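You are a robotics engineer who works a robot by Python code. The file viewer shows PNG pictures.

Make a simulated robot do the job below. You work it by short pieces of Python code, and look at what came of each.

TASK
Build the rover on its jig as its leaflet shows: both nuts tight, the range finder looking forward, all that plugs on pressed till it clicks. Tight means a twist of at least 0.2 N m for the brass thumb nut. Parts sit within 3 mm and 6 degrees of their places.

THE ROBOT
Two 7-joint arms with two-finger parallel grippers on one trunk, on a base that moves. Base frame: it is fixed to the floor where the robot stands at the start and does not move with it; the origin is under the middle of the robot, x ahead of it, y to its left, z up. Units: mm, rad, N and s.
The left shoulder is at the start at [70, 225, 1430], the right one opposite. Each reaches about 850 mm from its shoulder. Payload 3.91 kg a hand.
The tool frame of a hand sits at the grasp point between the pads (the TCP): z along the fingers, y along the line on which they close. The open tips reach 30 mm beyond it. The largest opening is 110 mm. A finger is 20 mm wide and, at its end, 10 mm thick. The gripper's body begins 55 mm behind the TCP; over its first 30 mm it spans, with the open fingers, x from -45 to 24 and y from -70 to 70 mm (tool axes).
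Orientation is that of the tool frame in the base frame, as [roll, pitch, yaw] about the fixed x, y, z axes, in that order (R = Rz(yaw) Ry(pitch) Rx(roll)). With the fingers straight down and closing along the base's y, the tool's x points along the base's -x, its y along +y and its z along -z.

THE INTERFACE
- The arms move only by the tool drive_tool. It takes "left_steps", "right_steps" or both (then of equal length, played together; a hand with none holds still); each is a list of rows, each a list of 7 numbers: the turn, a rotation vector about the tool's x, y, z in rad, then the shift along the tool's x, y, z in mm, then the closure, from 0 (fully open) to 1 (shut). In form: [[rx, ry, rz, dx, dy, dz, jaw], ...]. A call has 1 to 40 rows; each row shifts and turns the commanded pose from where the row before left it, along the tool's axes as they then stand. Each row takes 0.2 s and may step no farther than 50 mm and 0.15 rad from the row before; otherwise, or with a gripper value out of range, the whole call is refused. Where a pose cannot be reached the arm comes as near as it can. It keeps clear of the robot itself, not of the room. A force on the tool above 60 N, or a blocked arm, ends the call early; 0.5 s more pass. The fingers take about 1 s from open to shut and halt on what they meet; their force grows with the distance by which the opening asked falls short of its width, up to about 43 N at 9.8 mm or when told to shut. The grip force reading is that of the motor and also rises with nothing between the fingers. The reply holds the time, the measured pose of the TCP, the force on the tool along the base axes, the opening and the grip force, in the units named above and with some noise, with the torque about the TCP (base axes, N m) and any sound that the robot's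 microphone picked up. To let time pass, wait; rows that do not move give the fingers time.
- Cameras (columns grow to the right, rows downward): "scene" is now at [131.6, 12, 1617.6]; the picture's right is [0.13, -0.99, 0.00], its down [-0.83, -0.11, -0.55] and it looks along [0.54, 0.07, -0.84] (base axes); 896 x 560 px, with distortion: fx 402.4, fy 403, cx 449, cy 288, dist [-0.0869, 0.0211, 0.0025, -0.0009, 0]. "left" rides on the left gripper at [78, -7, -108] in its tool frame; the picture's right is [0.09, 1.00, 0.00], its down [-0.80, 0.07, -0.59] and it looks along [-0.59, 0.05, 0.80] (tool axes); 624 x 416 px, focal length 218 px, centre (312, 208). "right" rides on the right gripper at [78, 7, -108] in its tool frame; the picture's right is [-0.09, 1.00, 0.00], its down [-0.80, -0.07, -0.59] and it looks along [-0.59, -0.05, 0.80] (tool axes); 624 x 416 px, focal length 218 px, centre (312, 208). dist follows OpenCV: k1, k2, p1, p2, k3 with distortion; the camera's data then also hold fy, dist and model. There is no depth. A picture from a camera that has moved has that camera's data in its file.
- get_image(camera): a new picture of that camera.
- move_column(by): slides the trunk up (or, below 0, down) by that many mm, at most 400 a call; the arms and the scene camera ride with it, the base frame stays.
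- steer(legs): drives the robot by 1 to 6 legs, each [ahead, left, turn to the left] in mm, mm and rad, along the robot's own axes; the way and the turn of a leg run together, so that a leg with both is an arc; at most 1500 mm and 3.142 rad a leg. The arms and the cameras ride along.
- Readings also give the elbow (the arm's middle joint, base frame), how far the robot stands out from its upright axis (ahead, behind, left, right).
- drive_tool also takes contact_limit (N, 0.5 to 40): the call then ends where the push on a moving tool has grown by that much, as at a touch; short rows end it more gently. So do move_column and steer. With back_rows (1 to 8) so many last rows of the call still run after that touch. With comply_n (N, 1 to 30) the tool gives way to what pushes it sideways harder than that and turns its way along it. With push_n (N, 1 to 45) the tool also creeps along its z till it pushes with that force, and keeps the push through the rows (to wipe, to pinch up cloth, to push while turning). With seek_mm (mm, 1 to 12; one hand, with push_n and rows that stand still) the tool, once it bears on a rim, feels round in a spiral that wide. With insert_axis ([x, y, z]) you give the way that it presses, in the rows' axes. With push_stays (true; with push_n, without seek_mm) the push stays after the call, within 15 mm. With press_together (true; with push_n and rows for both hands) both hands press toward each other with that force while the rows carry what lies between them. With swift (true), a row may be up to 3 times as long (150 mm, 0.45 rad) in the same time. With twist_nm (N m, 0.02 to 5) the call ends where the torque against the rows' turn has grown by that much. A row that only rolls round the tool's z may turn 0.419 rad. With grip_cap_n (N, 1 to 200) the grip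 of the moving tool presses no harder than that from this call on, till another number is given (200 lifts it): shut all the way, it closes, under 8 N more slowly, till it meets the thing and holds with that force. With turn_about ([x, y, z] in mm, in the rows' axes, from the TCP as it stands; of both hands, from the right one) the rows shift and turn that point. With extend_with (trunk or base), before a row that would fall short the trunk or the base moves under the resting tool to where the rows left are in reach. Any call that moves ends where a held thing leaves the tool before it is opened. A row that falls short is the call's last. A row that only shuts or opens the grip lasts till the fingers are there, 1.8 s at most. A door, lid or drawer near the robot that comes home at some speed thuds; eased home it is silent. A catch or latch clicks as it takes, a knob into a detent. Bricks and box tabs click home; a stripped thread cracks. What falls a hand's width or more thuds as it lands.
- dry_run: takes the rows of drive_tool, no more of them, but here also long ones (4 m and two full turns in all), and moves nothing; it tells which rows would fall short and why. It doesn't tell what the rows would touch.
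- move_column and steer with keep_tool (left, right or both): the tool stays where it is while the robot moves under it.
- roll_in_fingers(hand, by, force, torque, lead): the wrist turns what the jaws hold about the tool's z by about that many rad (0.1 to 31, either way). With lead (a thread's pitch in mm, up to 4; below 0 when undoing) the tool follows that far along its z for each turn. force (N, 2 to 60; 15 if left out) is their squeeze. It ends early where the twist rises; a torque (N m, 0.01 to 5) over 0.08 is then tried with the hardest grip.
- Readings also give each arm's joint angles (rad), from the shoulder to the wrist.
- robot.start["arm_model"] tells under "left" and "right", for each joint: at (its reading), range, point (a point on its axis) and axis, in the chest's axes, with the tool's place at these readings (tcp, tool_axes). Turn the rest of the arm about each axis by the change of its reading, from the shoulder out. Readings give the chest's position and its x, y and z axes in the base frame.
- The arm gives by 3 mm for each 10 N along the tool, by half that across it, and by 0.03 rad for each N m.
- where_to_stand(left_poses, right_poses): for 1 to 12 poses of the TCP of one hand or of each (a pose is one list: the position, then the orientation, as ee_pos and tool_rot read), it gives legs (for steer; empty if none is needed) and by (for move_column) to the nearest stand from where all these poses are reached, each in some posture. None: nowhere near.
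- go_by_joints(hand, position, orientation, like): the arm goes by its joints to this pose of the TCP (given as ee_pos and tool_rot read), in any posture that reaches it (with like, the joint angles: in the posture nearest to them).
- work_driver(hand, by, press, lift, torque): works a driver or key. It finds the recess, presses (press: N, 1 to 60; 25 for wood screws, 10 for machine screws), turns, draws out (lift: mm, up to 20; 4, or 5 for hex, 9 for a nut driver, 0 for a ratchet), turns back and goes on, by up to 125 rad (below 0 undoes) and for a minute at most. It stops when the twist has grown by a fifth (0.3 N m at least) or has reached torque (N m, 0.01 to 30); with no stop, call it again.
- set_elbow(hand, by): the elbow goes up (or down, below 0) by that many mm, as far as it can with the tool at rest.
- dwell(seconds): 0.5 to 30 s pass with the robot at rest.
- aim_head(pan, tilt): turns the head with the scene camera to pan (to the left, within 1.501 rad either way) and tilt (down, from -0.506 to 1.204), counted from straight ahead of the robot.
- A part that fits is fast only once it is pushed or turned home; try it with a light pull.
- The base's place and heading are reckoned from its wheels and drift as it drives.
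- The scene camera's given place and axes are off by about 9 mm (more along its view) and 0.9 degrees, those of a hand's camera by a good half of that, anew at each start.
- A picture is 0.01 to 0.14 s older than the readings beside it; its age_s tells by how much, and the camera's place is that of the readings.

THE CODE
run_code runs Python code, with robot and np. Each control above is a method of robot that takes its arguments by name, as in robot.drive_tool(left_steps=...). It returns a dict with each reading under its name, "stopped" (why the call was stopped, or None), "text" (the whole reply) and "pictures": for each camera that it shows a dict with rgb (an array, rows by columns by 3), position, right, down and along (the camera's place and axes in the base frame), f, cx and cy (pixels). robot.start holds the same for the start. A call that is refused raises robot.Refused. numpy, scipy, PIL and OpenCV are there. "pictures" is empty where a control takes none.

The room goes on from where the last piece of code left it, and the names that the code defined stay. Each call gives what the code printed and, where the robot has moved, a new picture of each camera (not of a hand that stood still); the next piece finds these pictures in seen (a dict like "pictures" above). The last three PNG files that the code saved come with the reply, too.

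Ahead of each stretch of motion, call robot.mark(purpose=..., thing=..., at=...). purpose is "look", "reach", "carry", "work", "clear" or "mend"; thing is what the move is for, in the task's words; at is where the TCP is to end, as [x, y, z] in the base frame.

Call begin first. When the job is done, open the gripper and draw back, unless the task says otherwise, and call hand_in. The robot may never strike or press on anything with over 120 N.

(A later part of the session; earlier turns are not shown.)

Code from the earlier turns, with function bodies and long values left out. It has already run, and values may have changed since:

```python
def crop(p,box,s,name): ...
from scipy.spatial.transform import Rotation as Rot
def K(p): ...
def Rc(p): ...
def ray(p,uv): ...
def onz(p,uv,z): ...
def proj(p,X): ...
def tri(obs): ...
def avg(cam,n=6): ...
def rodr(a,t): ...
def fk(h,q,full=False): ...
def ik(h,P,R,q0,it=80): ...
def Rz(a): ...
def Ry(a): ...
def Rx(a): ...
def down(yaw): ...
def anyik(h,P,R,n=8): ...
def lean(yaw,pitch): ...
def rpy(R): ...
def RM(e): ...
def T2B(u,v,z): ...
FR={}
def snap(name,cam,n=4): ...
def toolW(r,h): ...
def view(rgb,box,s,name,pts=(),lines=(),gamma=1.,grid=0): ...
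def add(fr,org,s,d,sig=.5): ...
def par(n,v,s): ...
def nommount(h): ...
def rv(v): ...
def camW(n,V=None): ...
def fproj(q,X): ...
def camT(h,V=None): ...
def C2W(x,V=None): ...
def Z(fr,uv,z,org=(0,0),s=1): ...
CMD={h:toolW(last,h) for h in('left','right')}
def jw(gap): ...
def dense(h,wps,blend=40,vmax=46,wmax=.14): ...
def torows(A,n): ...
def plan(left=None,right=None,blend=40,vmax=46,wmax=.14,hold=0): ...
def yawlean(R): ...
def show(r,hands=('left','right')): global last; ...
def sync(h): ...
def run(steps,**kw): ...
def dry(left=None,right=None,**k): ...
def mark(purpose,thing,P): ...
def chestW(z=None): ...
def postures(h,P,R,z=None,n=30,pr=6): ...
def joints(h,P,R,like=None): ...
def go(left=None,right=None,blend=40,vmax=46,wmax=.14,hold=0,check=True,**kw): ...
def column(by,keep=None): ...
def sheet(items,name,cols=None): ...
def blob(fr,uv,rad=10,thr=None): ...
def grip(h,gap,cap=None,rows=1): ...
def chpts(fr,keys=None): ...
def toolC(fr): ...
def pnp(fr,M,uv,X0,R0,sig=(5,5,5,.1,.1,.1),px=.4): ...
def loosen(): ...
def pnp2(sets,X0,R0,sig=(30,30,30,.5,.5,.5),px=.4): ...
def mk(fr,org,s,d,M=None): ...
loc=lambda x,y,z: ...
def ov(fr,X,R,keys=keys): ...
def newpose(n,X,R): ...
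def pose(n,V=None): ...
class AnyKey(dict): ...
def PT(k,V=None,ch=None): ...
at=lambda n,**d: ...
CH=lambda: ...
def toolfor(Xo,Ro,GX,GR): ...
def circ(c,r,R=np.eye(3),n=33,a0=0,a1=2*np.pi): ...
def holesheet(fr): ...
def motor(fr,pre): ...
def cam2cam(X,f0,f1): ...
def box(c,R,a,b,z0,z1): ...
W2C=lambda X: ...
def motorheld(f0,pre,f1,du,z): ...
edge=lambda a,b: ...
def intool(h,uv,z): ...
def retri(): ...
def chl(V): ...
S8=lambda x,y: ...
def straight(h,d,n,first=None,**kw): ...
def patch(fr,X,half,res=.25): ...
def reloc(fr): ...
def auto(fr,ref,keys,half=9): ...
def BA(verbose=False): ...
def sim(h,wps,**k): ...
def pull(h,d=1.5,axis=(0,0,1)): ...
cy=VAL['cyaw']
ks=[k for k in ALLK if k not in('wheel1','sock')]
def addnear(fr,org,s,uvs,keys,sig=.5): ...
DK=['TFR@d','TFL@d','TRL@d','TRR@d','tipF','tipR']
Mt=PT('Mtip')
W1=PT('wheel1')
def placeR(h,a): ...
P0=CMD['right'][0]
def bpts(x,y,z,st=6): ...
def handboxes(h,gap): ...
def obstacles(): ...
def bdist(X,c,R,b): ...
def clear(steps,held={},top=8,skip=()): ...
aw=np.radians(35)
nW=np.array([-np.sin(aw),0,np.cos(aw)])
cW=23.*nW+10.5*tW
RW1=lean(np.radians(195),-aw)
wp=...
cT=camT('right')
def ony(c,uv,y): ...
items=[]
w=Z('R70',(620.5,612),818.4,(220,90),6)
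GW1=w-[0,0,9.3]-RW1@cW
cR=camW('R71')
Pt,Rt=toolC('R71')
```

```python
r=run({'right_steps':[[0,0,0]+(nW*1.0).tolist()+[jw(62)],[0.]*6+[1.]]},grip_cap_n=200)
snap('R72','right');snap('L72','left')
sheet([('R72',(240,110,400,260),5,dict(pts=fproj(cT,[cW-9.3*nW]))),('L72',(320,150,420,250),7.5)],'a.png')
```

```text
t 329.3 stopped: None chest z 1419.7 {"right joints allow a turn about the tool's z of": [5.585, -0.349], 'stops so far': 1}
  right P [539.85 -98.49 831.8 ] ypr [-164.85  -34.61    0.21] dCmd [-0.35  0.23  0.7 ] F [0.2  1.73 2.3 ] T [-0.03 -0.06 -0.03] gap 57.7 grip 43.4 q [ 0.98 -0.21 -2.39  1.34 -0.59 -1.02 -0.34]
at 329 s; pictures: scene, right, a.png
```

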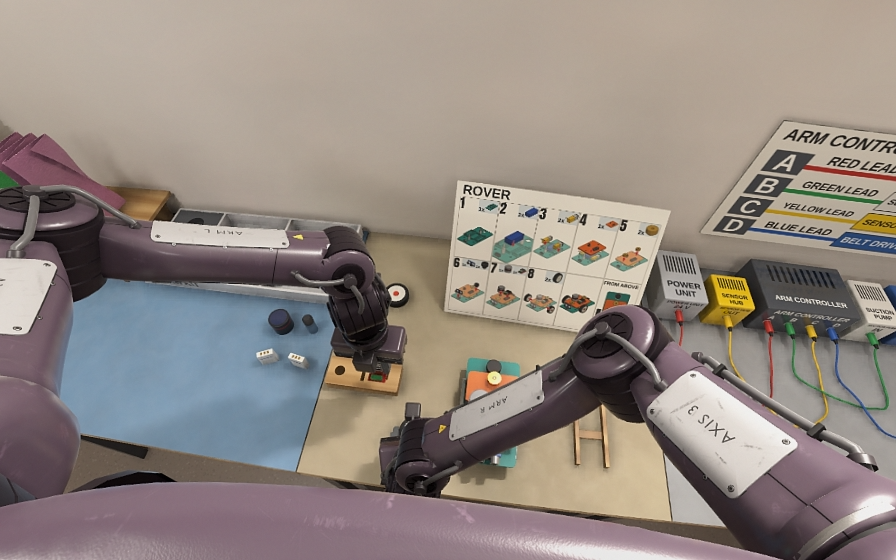

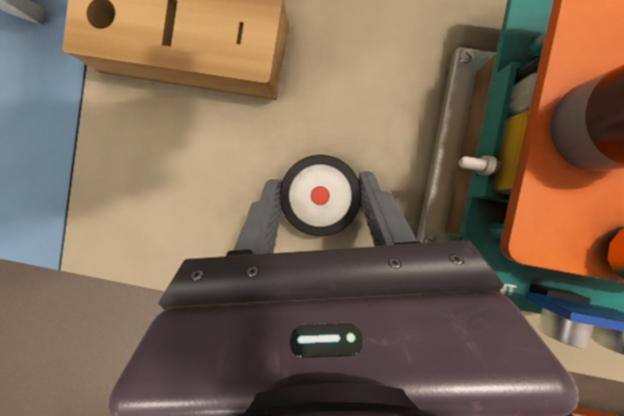

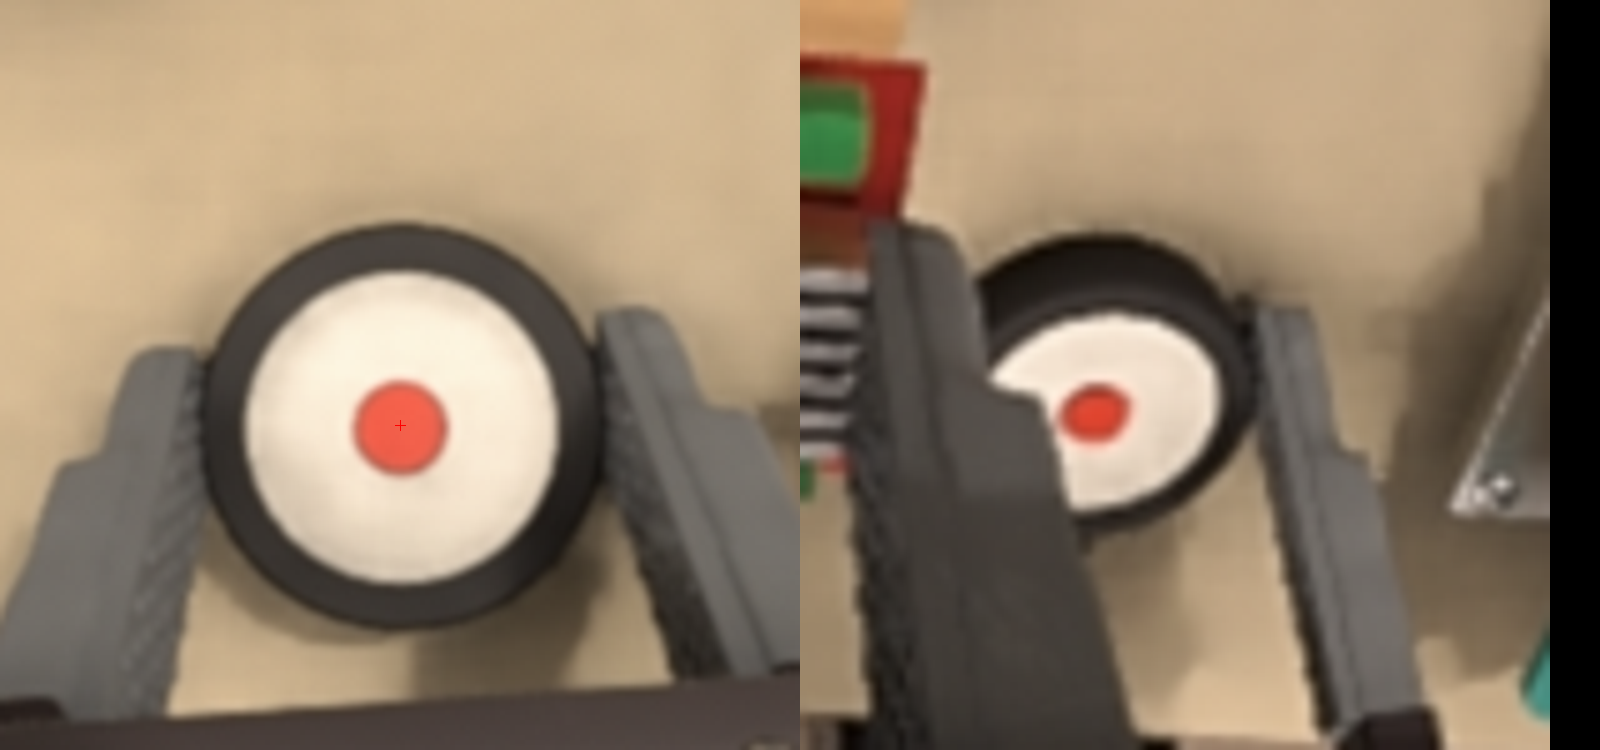

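```python
Pt,Rt=toolC('R72');nR=Rt.T@[0,0,-1.];capR=Rt.T@(Z('R72',(401,428),818.4,(240,110),5)-Pt);print(nR,nW,capR,cW-9.3*nW)
holeR=capR+18.4*nR   # centre of the wheel's inner face, in the tool
def align(R,n,d):
    a=R@n;ax=np.cross(a,d);return rv(ax/np.linalg.norm(ax)*np.arcsin(np.linalg.norm(ax)))@R
yC=Rz(cy)@[0,1.,0]
RP1=align(placeR('right',aw),nR,yC);print(yawlean(RP1))
PP1=Mt-yC*22-RP1@holeR;print(PP1)
def wheelpts(cap,n):
    B=np.c_[np.cross([0,1,0],n),[0,1,0],n];return np.vstack([circ(cap+n*s,r,B) for s in(0,9,18.4) for r in(10,20,29.5)])
Sl=np.mean([PT(k) for k in DK[:4]],0);print(Sl)
wr=[(GW1+[-10,0,65],None,None),([528,-175,955],lean(np.radians(170),-aw*.7),None),([560,-340,960],lean(np.radians(115),np.radians(10)),None),(PP1+[0,-12,35],lean(np.radians(92),np.radians(50)),None),(PP1,RP1,None)]
wl=[([615,-130,966],None,None),([Sl[0],Sl[1],962],None,None),([Sl[0],Sl[1],938],down(-np.pi+cy),None)]
sr=plan(right=wr,blend=24)['right_steps'];sl=plan(left=wl,blend=16,vmax=36)['left_steps'];print(len(sr),len(sl))
z_=[[0.]*6+[1.]]
S={'right_steps':sr+z_,'left_steps':z_*(len(sr)-len(sl))+sl+z_}
HB=np.vstack([bpts((-25,25),(-16,16),(22,36)),bpts((-15,15),(-3,3),(36,46))])
clear(S,held={'right':wheelpts(capR,nR),'left':HB},top=20,skip=('board','table'))
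print(robot.dry_run(**S)['text'])
```

```text
[-0.57 -0.    0.82] [-0.57  0.    0.82] [ 0.12  0.07 17.55] [ 0.74  0.   17.24]
[90.95 55.17 -0.  ]
[ 582.28 -358.33  864.74]
[ 600.84 -261.1   880.48]
21 9
   ('left', 'held', 'deck') 7.3 row 21 of 22
   ('left', 'tip-', 'lidar') 11.4 row 21 of 22
   ('left', 'held', 'lidar') 14.2 row 19 of 22
   ('right', 'body', 'deck') 16.6 row 1 of 22
   ('left', 'body', 'right:cam') 17.0 row 1 of 22
   ('right', 'cam', 'left:body') 17.1 row 1 of 22
   ('right', 'held', 'lidar') 18.0 row 9 of 22
   ('right', 'held', 'deck') 19.6 row 5 of 22
   ('right', 'cam', 'left:back') 20.1 row 2 of 22
   ('left', 'back', 'right:cam') 20.2 row 2 of 22
   ('right', 'held', 'shaftR') 21.4 row 21 of 22
   ('left', 'tip+', 'deck') 23.3 row 21 of 22
   ('left', 'tip-', 'deck') 23.3 row 21 of 22
   ('right', 'tip+', 'shaftR') 23.4 row 21 of 22
   ('right', 'tip-', 'shaftR') 23.4 row 21 of 22
   ('right', 'body', 'chassis') 24.6 row 1 of 22
   ('left', 'f-', 'lidar') 25.3 row 21 of 22
   ('right', 'body', 'rf') 30.2 row 1 of 22
   ('left', 'tip+', 'lidar') 30.6 row 19 of 22
   ('right', 'cam', 'H') 31.7 row 21 of 22
right hand would fall short: row 17, 18, 19, 20, 21 (row 17: the arm would meet the robot's body; short by 12.0 mm and 0.14 rad; another posture of the arm reaches the last pose; with extend_with the robot looks for a place from which the rows are in reach)
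at 329 s; pictures: scene
```

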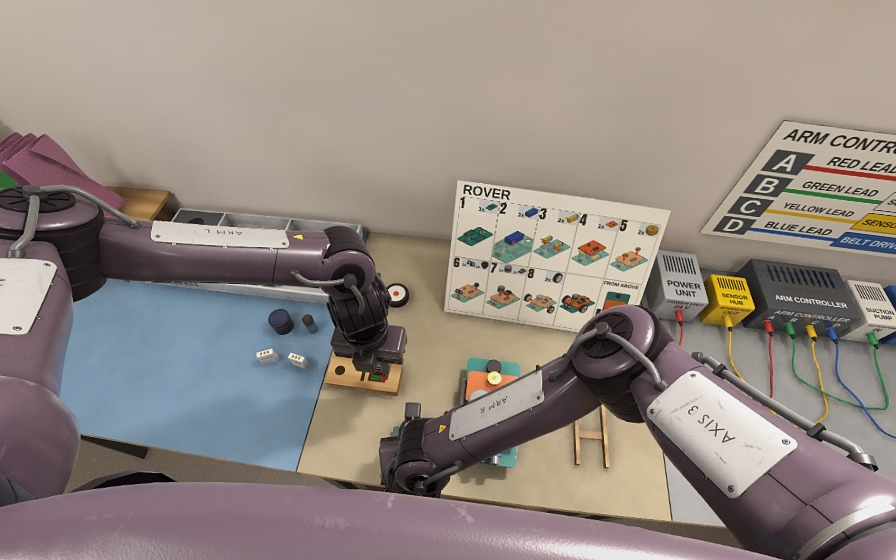

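```python
sim('right',wr,blend=24)
dry(right=wr,blend=24)
dry(left=wl,blend=16)
```

```text
[537. -99. 853.] [ 1.   -0.18 -2.33  1.41 -0.65 -1.05 -0.33] 0.0 [ 547. -349. 1251.]
[ 531. -101.  894.] [ 1.01 -0.1  -2.19  1.56 -0.82 -1.14 -0.28] 0.0 [ 554. -370. 1253.]
[ 530. -121.  914.] [ 0.93  0.01 -2.    1.63 -1.02 -1.22 -0.2 ] 0.0 [ 544. -403. 1234.]
[ 529. -142.  930.] [ 0.78  0.11 -1.77  1.67 -1.28 -1.31 -0.09] 0.001 [ 518. -431. 1204.]
[ 528. -164.  947.] [ 0.42  0.21 -1.33  1.73 -1.42 -1.57 -0.28] 0.001 [ 434. -460. 1150.]
[ 530. -185.  955.] [ 0.2   0.22 -1.05  1.8  -1.42 -1.66 -0.43] 0.0 [ 379. -467. 1132.]
[ 534. -205.  956.] [ 0.1   0.23 -0.89  1.85 -1.4  -1.64 -0.48] 0.001 [ 351. -473. 1127.]
[ 538. -225.  957.] [-0.02  0.21 -0.7   1.88 -1.39 -1.63 -0.55] 0.001 [ 319. -470. 1124.]
[ 542. -245.  957.] [-0.13  0.15 -0.5   1.91 -1.38 -1.63 -0.65] 0.001 [ 286. -453. 1122.]
[ 545. -265.  958.] [-0.23  0.03 -0.3   1.94 -1.37 -1.65 -0.77] 0.001 [ 258. -423. 1124.]
[ 549. -285.  958.] [-0.3  -0.12 -0.1   1.95 -1.35 -1.69 -0.92] 0.0 [ 240. -382. 1129.]
[ 553. -305.  959.] [-0.31 -0.27  0.09  1.96 -1.3  -1.74 -1.08] 0.0 [ 238. -340. 1138.]
[ 557. -325.  960.] [-0.32 -0.35  0.19  1.98 -1.07 -1.76 -1.3 ] 0.0 [ 238. -320. 1145.]
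[ 561. -341.  957.] [-0.34 -0.35  0.18  2.   -0.61 -1.74 -1.66] 0.0 [ 231. -320. 1147.]
[ 565. -346.  947.] [-0.34 -0.35  0.14  1.97  0.01 -1.73 -2.16] 0.001 [ 232. -319. 1147.]
[ 568. -351.  937.] [-0.26 -0.35  0.15  1.89  0.53 -1.78 -2.6 ] 0.001 [ 253. -319. 1142.]
[ 572. -357.  927.] [-0.17 -0.35  0.23  1.78  0.84 -1.85 -2.89] 0.0 [ 280. -320. 1137.]
[ 576. -362.  917.] [-0.08 -0.35  0.34  1.67  0.89 -1.93 -2.95] 0.035 [ 304. -322. 1135.]
[ 580. -367.  907.] [ 0.01 -0.35  0.47  1.56  0.86 -1.96 -2.95] 0.099 [ 329. -324. 1135.]
[ 582. -365.  885.] [ 0.14 -0.35  0.67  1.36  0.77 -1.96 -2.95] 0.144 [ 363. -327. 1139.]
[ 582. -358.  865.] [ 0.25 -0.35  0.88  1.19  0.62 -1.95 -2.95] 0.134 [ 391. -329. 1145.]
{'right_steps': 21} right hand would fall short: row 17, 18, 19, 20, 21 (row 17: the arm would meet the robot's body; short by 12.0 mm and 0.14 rad; another posture of the arm reaches the last pose; with extend_with the robot looks for a place from which the rows are in reach)
{'left_steps': 7} every row is in reach
at 329 s; pictures: scene
```

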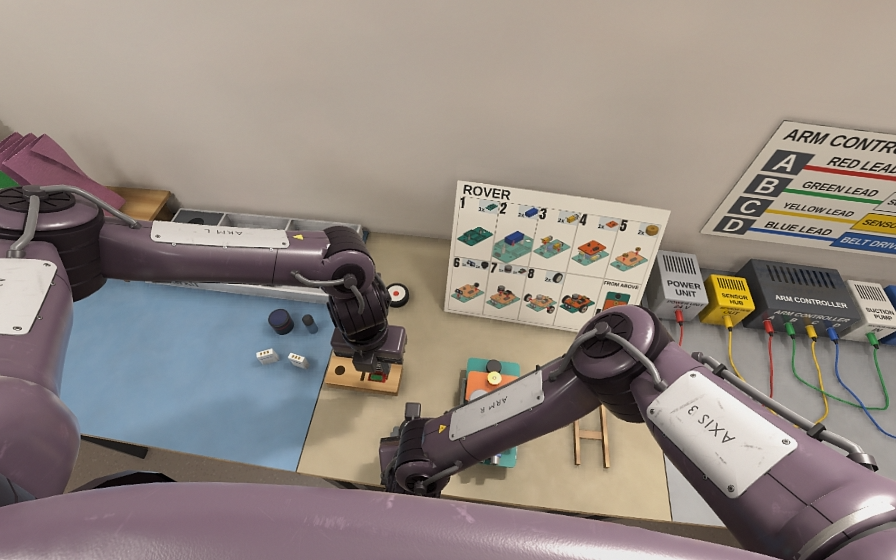

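```python
def slerp(A,B,t): return A@rv(Rot.from_matrix(A.T@B).as_rotvec()*t)
R0_=CMD['right'][1]
for t in(.2,.4,.6,.8): print(t,slerp(R0_,RP1,t)[:,2])
wr=[(GW1+[-10,0,65],None,None),([530,-170,962],slerp(R0_,RP1,.25),None),([570,-350,955],slerp(R0_,RP1,.8),None),(PP1+[0,-10,35],slerp(R0_,RP1,.98),None),(PP1,RP1,None)]
sim('right',wr,blend=24)
sr=plan(right=wr,blend=24)['right_steps'];sl=plan(left=wl,blend=16,vmax=36)['left_steps'];print(len(sr),len(sl))
S={'right_steps':sr+z_,'left_steps':z_*(len(sr)-len(sl))+sl+z_}
clear(S,held={'right':wheelpts(capR,nR),'left':HB},top=20,skip=('board','table'))
print(robot.dry_run(**S)['text'])
```

```text
0.2 [ 0.36  0.21 -0.91]
0.4 [ 0.17  0.33 -0.93]
0.6 [ 0.03  0.5  -0.87]
0.8 [-0.04  0.67 -0.74]
[537. -99. 854.] [ 1.01 -0.18 -2.33  1.42 -0.65 -1.05 -0.33] 0.0 [ 548. -349. 1251.]
[ 531. -101.  895.] [ 1.03 -0.1  -2.19  1.57 -0.81 -1.13 -0.28] 0.0 [ 556. -371. 1256.]
[ 530. -117.  914.] [ 1.04  0.02 -2.11  1.69 -0.84 -1.11 -0.22] 0.0 [ 563. -405. 1260.]
[ 530. -135.  930.] [ 1.06  0.14 -2.05  1.8  -0.86 -1.06 -0.16] 0.0 [ 566. -440. 1266.]
[ 530. -153.  946.] [ 1.08  0.25 -1.99  1.9  -0.86 -0.99 -0.11] 0.0 [ 565. -474. 1273.]
[ 531. -171.  960.] [ 1.1   0.37 -1.95  1.98 -0.84 -0.92 -0.06] 0.0 [ 560. -509. 1282.]
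[ 535. -191.  961.] [ 1.11  0.5  -1.95  2.03 -0.75 -0.81 -0.08] 0.0 [ 550. -544. 1292.]
[ 539. -211.  960.] [ 1.11  0.62 -1.95  2.05 -0.67 -0.7  -0.09] 0.0 [ 535. -576. 1300.]
[ 544. -232.  960.] [ 1.11  0.73 -1.94  2.06 -0.62 -0.57 -0.09] 0.0 [ 518. -604. 1308.]
[ 548. -252.  959.] [ 1.1   0.83 -1.93  2.05 -0.58 -0.44 -0.08] 0.0 [ 499. -627. 1316.]
[ 553. -272.  958.] [ 1.09  0.92 -1.91  2.03 -0.55 -0.3  -0.05] 0.0 [ 481. -645. 1323.]
[ 557. -293.  957.] [ 1.08  1.   -1.9   2.   -0.53 -0.16 -0.01] 0.0 [ 464. -660. 1330.]
[ 562. -313.  956.] [ 1.06  1.06 -1.89  1.96 -0.51 -0.02  0.04] 0.0 [ 449. -671. 1335.]
[ 566. -334.  956.] [ 1.04  1.12 -1.87  1.91 -0.49  0.12  0.09] 0.0 [ 436. -679. 1339.]
[ 571. -351.  951.] [ 1.01  1.14 -1.86  1.84 -0.46  0.25  0.15] 0.0 [ 429. -682. 1339.]
[ 575. -358.  932.] [ 0.95  1.11 -1.85  1.73 -0.4   0.37  0.23] 0.0 [ 430. -678. 1327.]
[ 579. -364.  913.] [ 0.88  1.07 -1.84  1.61 -0.34  0.48  0.32] 0.0 [ 432. -671. 1313.]
[ 582. -364.  886.] [ 0.8   0.99 -1.82  1.47 -0.27  0.58  0.39] 0.0 [ 436. -659. 1291.]
[ 582. -358.  865.] [ 0.75  0.93 -1.81  1.38 -0.23  0.61  0.41] 0.0 [ 441. -646. 1274.]
19 9
   ('left', 'held', 'deck') 7.3 row 19 of 20
   ('left', 'tip-', 'lidar') 11.4 row 19 of 20
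   ('left', 'held', 'lidar') 14.2 row 17 of 20
   ('right', 'body', 'deck') 16.7 row 1 of 20
   ('left', 'body', 'right:cam') 16.8 row 1 of 20
   ('right', 'cam', 'left:body') 17.0 row 1 of 20
   ('right', 'held', 'lidar') 18.0 row 10 of 20
   ('left', 'back', 'right:cam') 19.8 row 2 of 20
   ('right', 'cam', 'left:back') 19.8 row 2 of 20
   ('right', 'held', 'shaftR') 21.4 row 19 of 20
   ('right', 'held', 'deck') 22.8 row 12 of 20
   ('left', 'tip+', 'deck') 23.3 row 19 of 20
   ('left', 'tip-', 'deck') 23.3 row 19 of 20
   ('right', 'tip+', 'shaftR') 23.4 row 19 of 20
   ('right', 'tip-', 'shaftR') 23.4 row 19 of 20
   ('right', 'body', 'chassis') 24.8 row 1 of 20
   ('left', 'f-', 'lidar') 25.3 row 19 of 20
   ('right', 'held', 'rf') 29.2 row 10 of 20
   ('right', 'body', 'rf') 30.3 row 1 of 20
   ('left', 'tip+', 'lidar') 30.6 row 17 of 20
every row is in reach
at 329 s; pictures: scene
```

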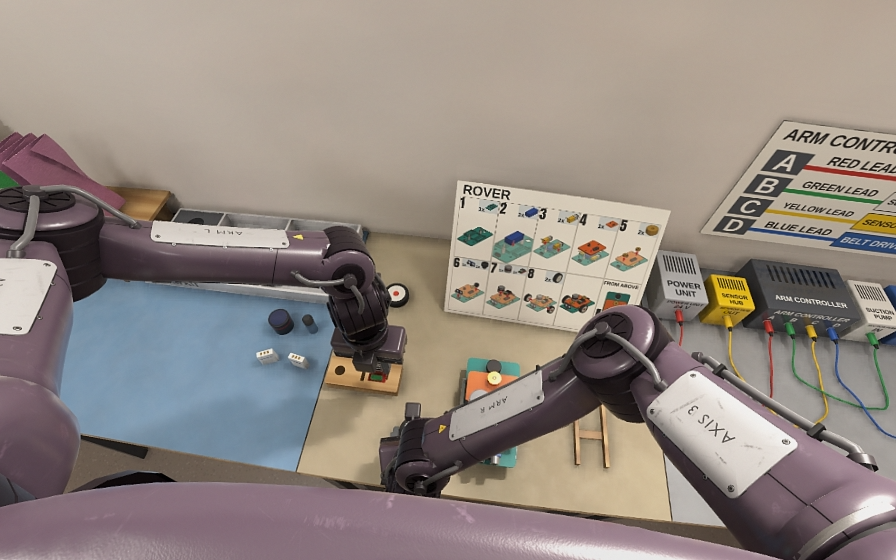

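```python
wr=[(GW1+[-10,0,65],None,None),([530,-170,964],slerp(R0_,RP1,.25),None),([570,-350,957],slerp(R0_,RP1,.83),None),(PP1+[0,0,44],RP1,None)]
sr=plan(right=wr,blend=24)['right_steps'];sl=plan(left=wl,blend=16,vmax=36)['left_steps'];print(len(sr),len(sl))
S={'right_steps':sr+z_*3,'left_steps':z_*(len(sr)-len(sl)+2)+sl+z_}
clear(S,held={'right':wheelpts(capR,nR),'left':HB},top=10,skip=('board','table'))
t=robot.dry_run(**S)['text'];print(t);assert 'every row is in reach' in t
mark('carry','wheel and driver board',[Sl[0],Sl[1],916])
r=run(S)
snap('R73','right');snap('L73','left');snap('S73','scene')
cL=camW('L73');cR=camW('R73')
view(FR['L73'][1]['rgb'],(220,70,420,260),6,'a.png',pts=fproj(cL,[PT(k) for k in ks]))
view(FR['R73'][1]['rgb'],(180,130,460,330),5,'b.png',pts=fproj(cR,[PT(k) for k in ks]),gamma=.7)
```

```text
19 9
   ('left', 'held', 'deck') 7.3 row 21 of 22
   ('left', 'tip-', 'lidar') 11.4 row 21 of 22
   ('left', 'held', 'lidar') 14.2 row 19 of 22
   ('right', 'body', 'deck') 16.6 row 1 of 22
   ('left', 'body', 'right:cam') 17.0 row 1 of 22
   ('right', 'cam', 'left:body') 17.1 row 1 of 22
   ('right', 'held', 'lidar') 19.6 row 11 of 22
   ('right', 'cam', 'left:back') 19.7 row 3 of 22
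   ('left', 'back', 'right:cam') 19.7 row 3 of 22
   ('left', 'tip+', 'deck') 23.3 row 21 of 22
every row is in reach
t 334.7 stopped: None chest z 1419.0 {"left joints allow a turn about the tool's z of": [3.316, -3.316], "right joints allow a turn about the tool's z of": [3.142, -3.665], 'stops so far': 1}
  right P [ 581.72 -359.19  909.4 ] ypr [90.7  54.89  0.72] dCmd [-0.55 -0.86  0.66] F [-0.01  0.85 -1.4 ] T [-0.02 -0.02 -0.01] gap 57.7 grip 43.0 q [ 0.72  1.06 -1.65  1.57 -0.39  0.53  0.37]
  left P [ 600.58 -264.58  940.  ] ypr [-179.35    0.17   -0.03] dCmd [-0.25 -3.49  2.01] F [-0.3  -0.53 -0.4 ] T [ 0.01 -0.   -0.01] gap 21.1 grip 42.9 q [ 1.17 -0.02 -1.84  1.36 -1.23 -0.34 -0.19]
at 335 s; pictures: scene, right, left, a.png, b.png
```

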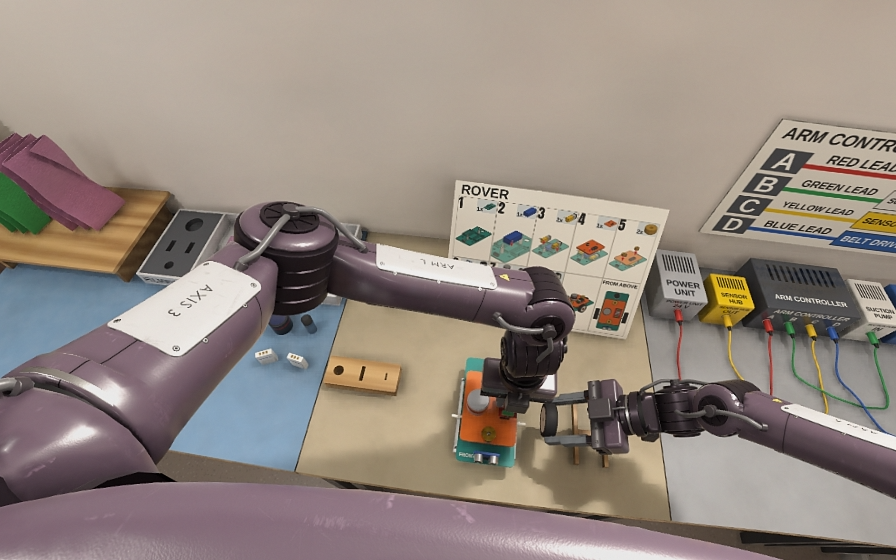

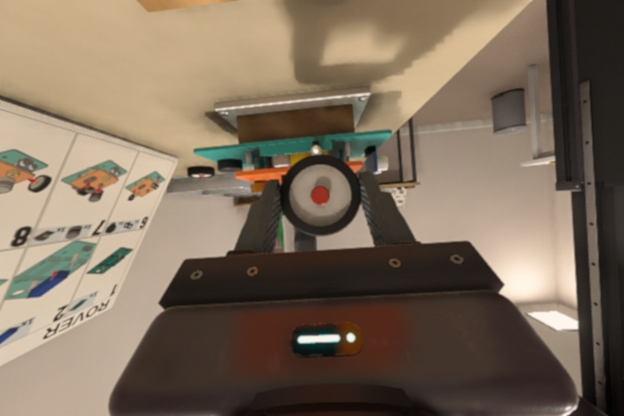

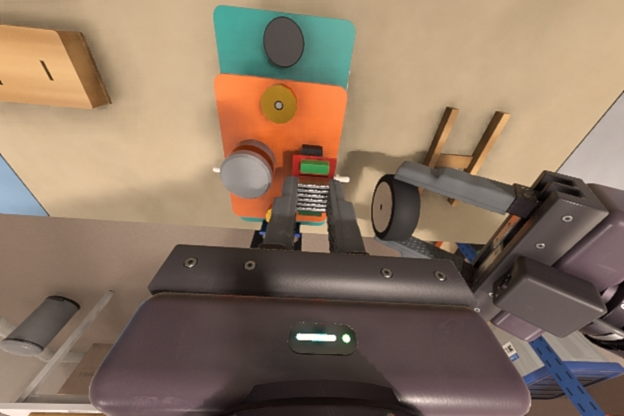

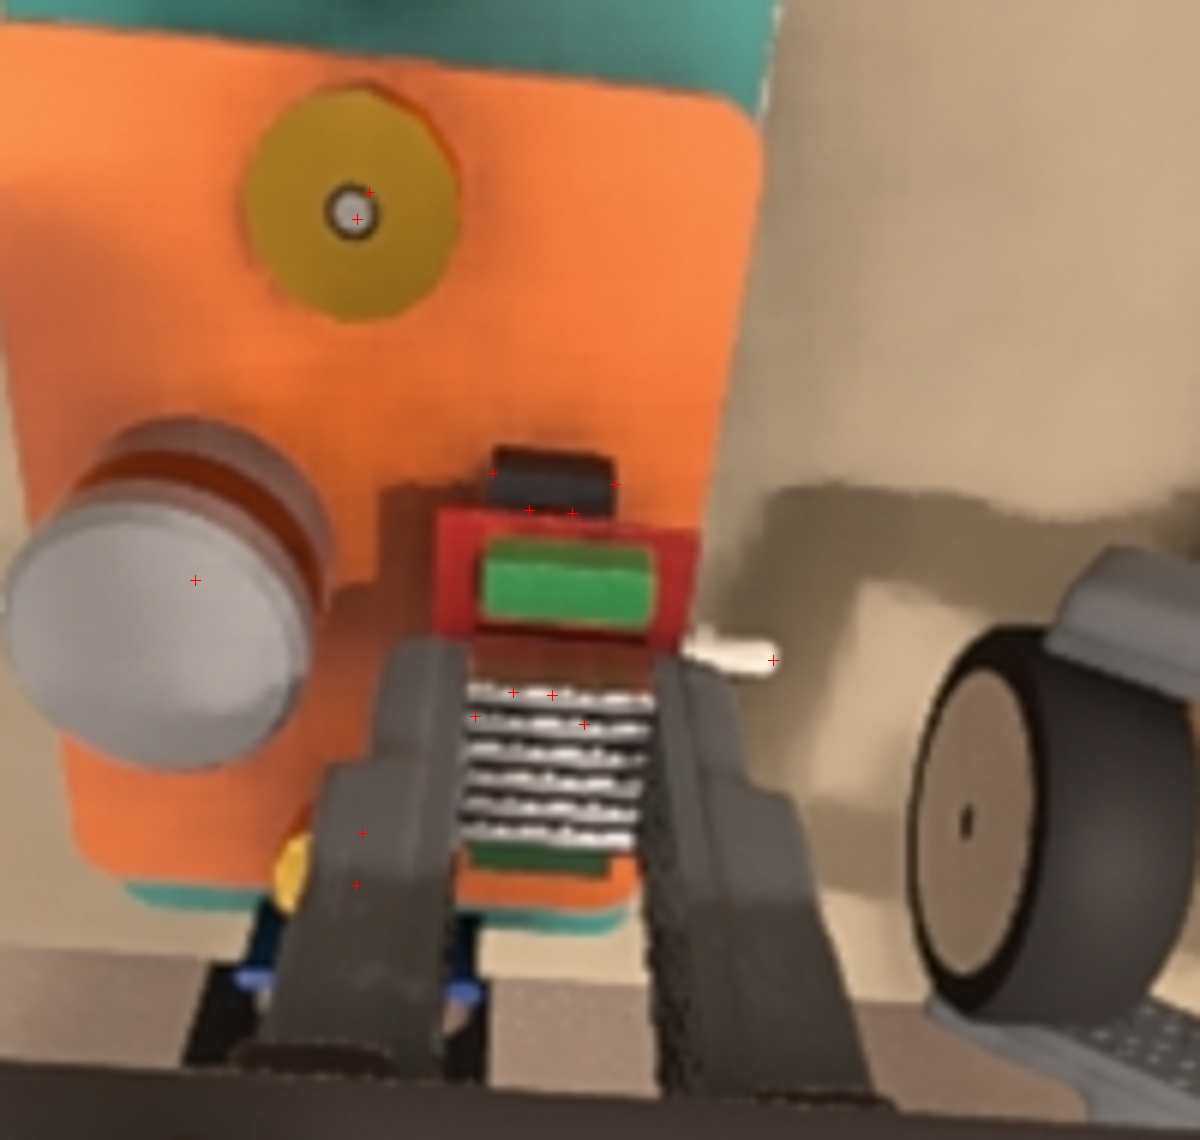

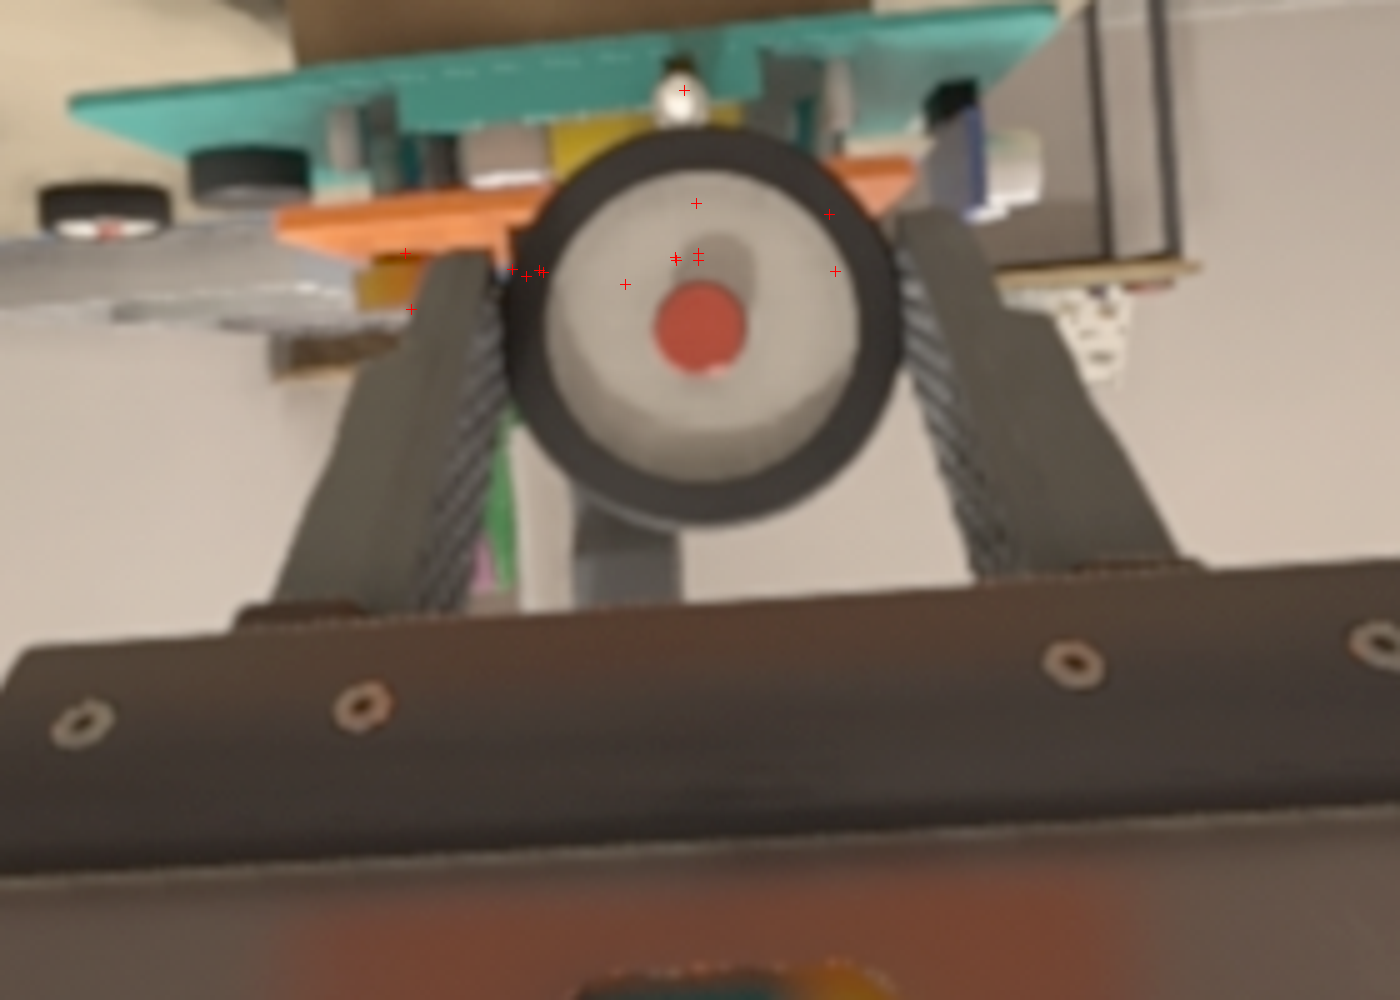

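```python
add('L73',(220,70),6,{'tipR':(353,211)},.3);add('L73',(220,70),6,{'Mtip':(772,658),'SRL@d':(488,469),'SRR@d':(615,481)},.7)
reloc('L73');Pl,Rl=toolC('L73');print(Pl,yawlean(Rl))
X=np.array([intool('left',np.array([220,70])+np.array(p)/6,33.8) for p in [(438,508),(700,528)]]);print(X,X.mean(0)-[25,0,0])
X=np.array([intool('left',np.array([220,70])+np.array(p)/6,17.5) for p in [(468,682),(655,695),(638,850),(461,838)]]);print(X,X.mean(0))
cL=camW('L73')
c66=camW('L66');c63=camW('L63')
sheet([('L73',(285,130,345,190),10,dict(pts=fproj(cL,[PT(k) for k in ks]),gamma=.6)),('L66',(200,90,330,160),6.5),('L63',(240,130,380,200),6)],'a.png',2)
```

```text
reloc L73 [-0.92 -0.49 -0.51] res [[0.0, 0.1], [-0.0, -0.2], [0.2, -0.1], [-0.4, -0.3]]
[ 600.13 -263.09  940.11] [-179.19    0.15   -0.03]
[[ 25.25 -15.94  33.8 ]
 [ 25.43  15.69  33.8 ]] [ 0.34 -0.12 33.8 ]
[[ 11.17 -10.88  17.5 ]
 [ 11.29  11.01  17.5 ]
 [-11.56  11.93  17.5 ]
 [-11.56 -10.63  17.5 ]] [-0.16  0.36 17.5 ]
at 335 s; pictures: a.png
```

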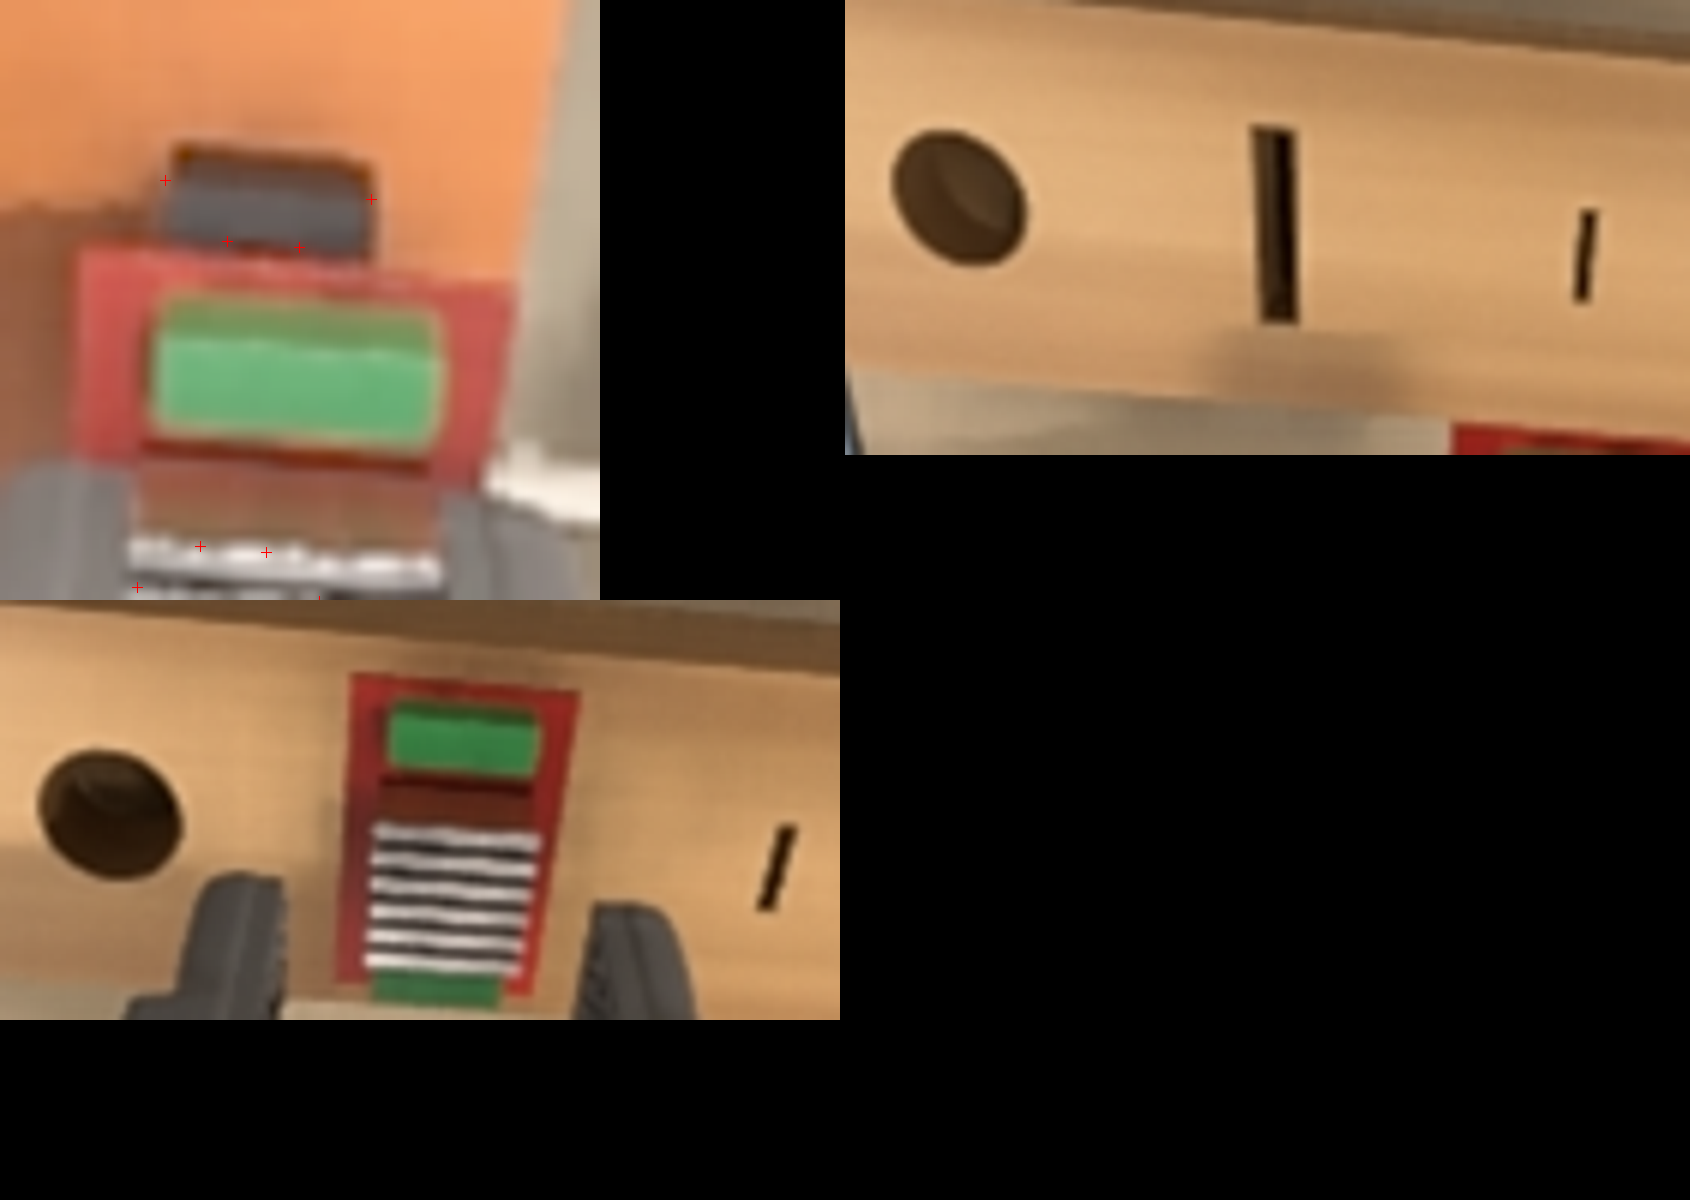

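```python
f66=lambda uv:Z('L66',np.array(uv)-[845,0],824.5,(200,90),6.5)
f63=lambda uv,z=824.5:Z('L63',np.array(uv)-[0,600],z,(240,130),6)
s66=np.array([f66(p) for p in[(1251,125),(1297,128),(1299,324),(1260,322)]]);print(s66,s66.mean(0))
a66=np.array([f66((960,197)),f66((1586,257))]);a63=np.array([f63((111,815)),f63((777,869))]);print(a66,a63)
p63=np.array([f63(p,826.2) for p in[(351,672),(581,691),(531,995),(335,981)]]);print(p63,p63.mean(0))
print('plug - pcb',s66.mean(0)-a66.mean(0)-(p63.mean(0)-a63.mean(0)))
print('slot yaw',np.degrees(np.arctan2(*((PT('TRL@d')+PT('TRR@d')-PT('TFL@d')-PT('TFR@d'))[1::-1]))),pose('d'))
```

```text
[[662.23  32.89 824.5 ]
 [662.51  25.79 824.5 ]
 [631.48  25.91 824.5 ]
 [631.17  32.43 824.5 ]] [646.85  29.26 824.5 ]
[[646.78  79.48 824.5 ]
 [647.34 -21.08 824.5 ]] [[646.95  77.7  824.5 ]
 [647.81 -22.7  824.5 ]]
[[672.51  43.76 826.2 ]
 [672.97  11.98 826.2 ]
 [622.55  11.55 826.2 ]
 [622.17  43.1  826.2 ]] [647.55  27.6  826.2 ]
plug - pcb [-0.38 -0.04 -1.7 ]
slot yaw 0.42529231947144847 (array([ 600.55, -234.14,  870.52]), array([[ 1.  , -0.01, -0.  ],
       [ 0.01,  1.  , -0.  ],
       [ 0.  ,  0.  ,  1.  ]]))
at 335 s; pictures: none, as the robot has not moved
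```

```python
mark('carry','driver board',[Sl[0],Sl[1],916])
CMD['left']=(Pl,Rl);RB=down(np.radians(-179.45))
r=go(left=[([Sl[0]-.1,Sl[1],933],RB,None),([Sl[0]-.1,Sl[1],915.5],RB,None)],blend=2,vmax=4.5,contact_limit=4)
snap('L74','left');snap('R74','right')
auto('L74','L73',['tipR','Mtip'])
print(toolC('L74')[0])
view(FR['L74'][1]['rgb'],(220,70,420,260),6,'a.png',pts=fproj(camW('L74'),[PT(k) for k in ks]))
```

```text
t 336.9 stopped: stopped in row 7 (left hand): the force on the tool changed by as much as was asked; the commanded pose now lies on the row's line, as far along as the tool got chest z 1419.0 {"left joints allow a turn about the tool's z of": [2.967, -5.934], 'heard': 'snap', 'stops so far': 1, 'stopped in row 7 (left hand)': "the force on the tool changed by as much as was asked; the commanded pose now lies on the row's line, as far along as the tool got"}
  left P [ 601.56 -261.85  916.6 ] ypr [-179.35    0.29   -0.03] dCmd [ 0.82 -0.75  1.1 ] F [ 0.58 -0.74  0.  ] T [-0.01  0.01 -0.03] gap 21.1 grip 42.9 q [ 1.13 -0.03 -1.87  1.3  -1.18 -0.35 -0.24]
reloc L74 [-0.62 -1.03 -0.51] res [[0.0, 0.1], [0.0, -0.2]]
[ 601.02 -261.45  916.4 ]
at 337 s; pictures: scene, left, a.png
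```

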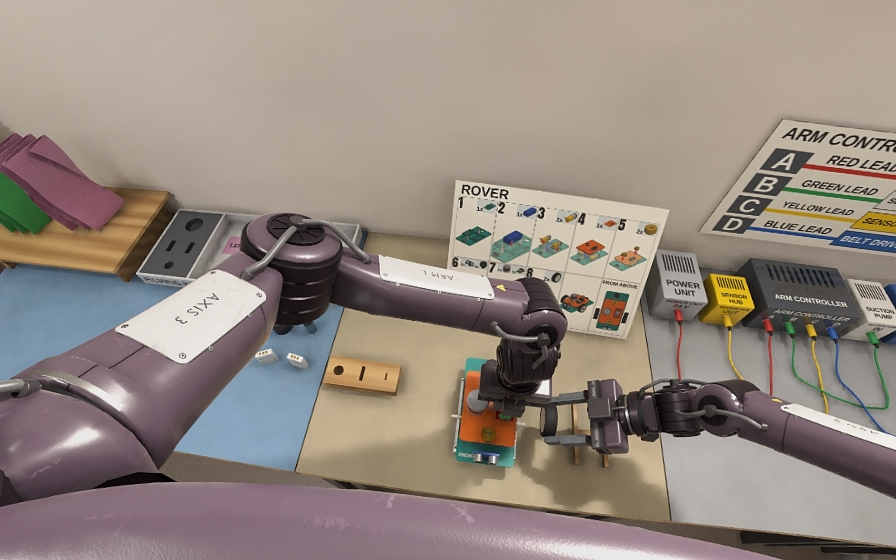

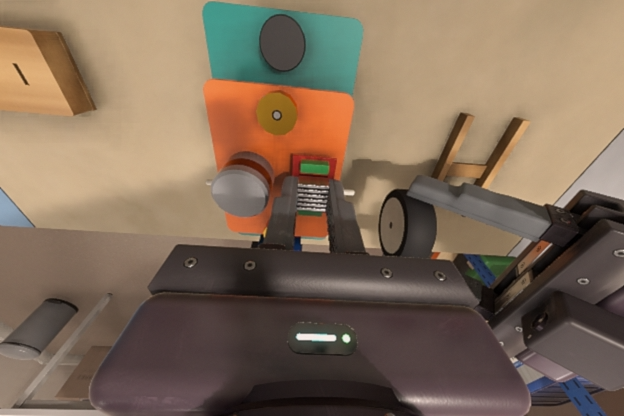

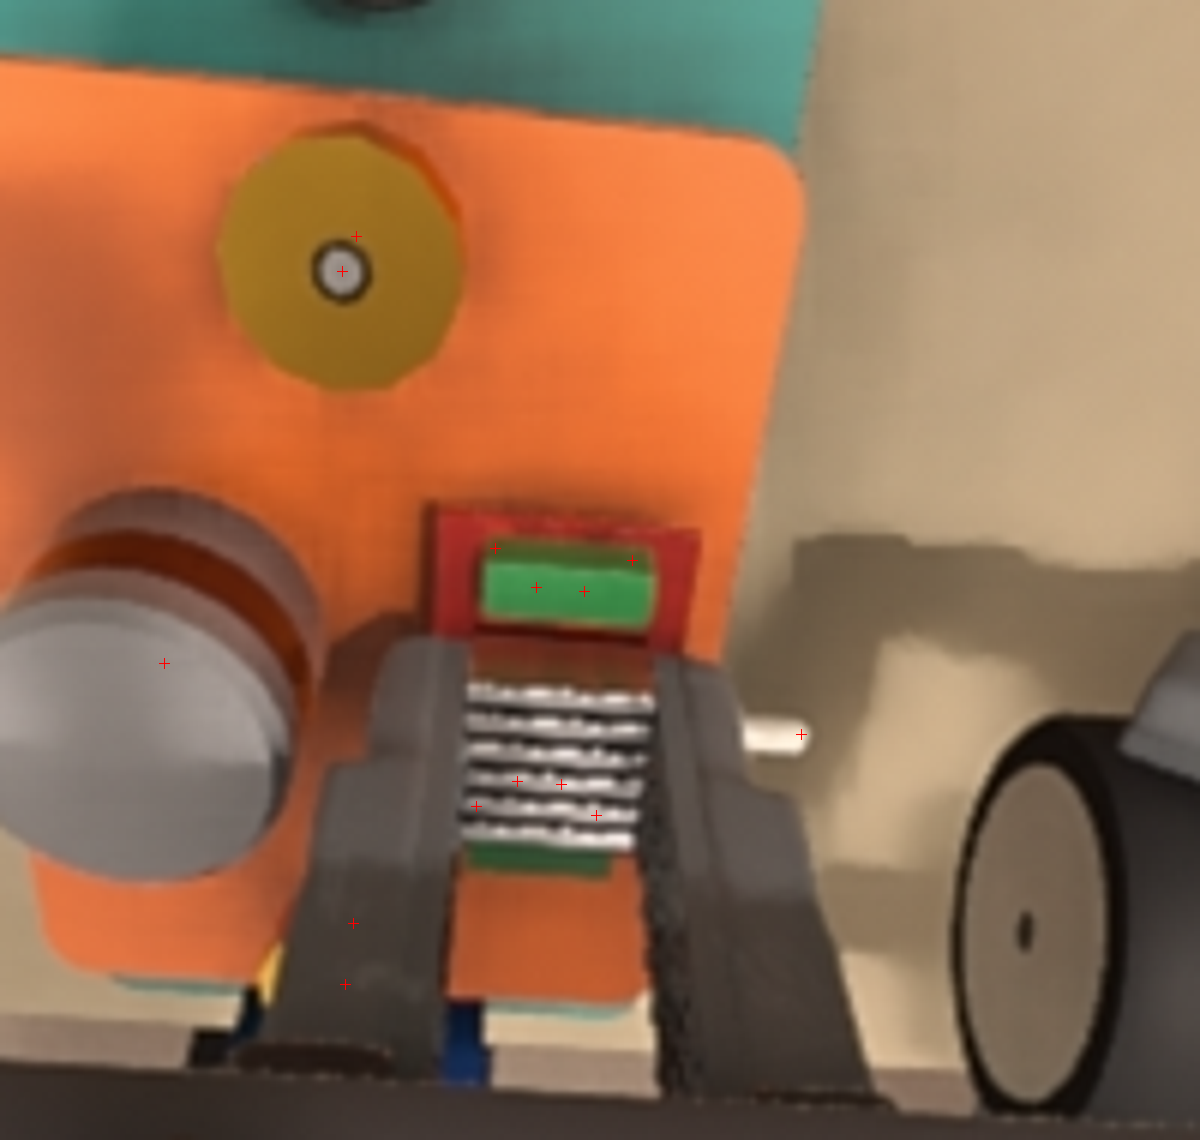

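```python
mark('work','driver board',[Sl[0],Sl[1],916])
r=pull('left',1.6)
snap('L75','left');snap('R75','right')
auto('L75','L74',['tipR','Mtip'])
print(toolC('L75')[0]-toolC('L74')[0])
sheet([('R74',(180,80,420,200),6,dict(gamma=.7)),('R75',(180,80,420,200),6,dict(gamma=.7))],'a.png',1)
```

```text
t 337.9 stopped: None chest z 1419.3 {'left_mean force': [0.33, -0.9, -5.55], 'right_mean force': [-0.18, -0.38, -0.56], "left joints allow a turn about the tool's z of": [3.142, -3.665], 'stops so far': 1}
  left P [ 600.69 -260.16  916.7 ] ypr [-179.23    0.29    0.38] dCmd [-0.88  1.7  -1.5 ] F [-0.36 -0.4  -5.8 ] T [-0.23  0.01 -0.02] gap 21.1 grip 42.9 q [ 1.14 -0.02 -1.87  1.31 -1.17 -0.35 -0.24]
pull force along axis 5.549388171501582
reloc L75 [-0.39 -0.45 -0.26] res [[0.1, -0.0], [-0.1, 0.0]]
[-0.2   0.31 -0.6 ]
at 338 s; pictures: scene, a.png
```

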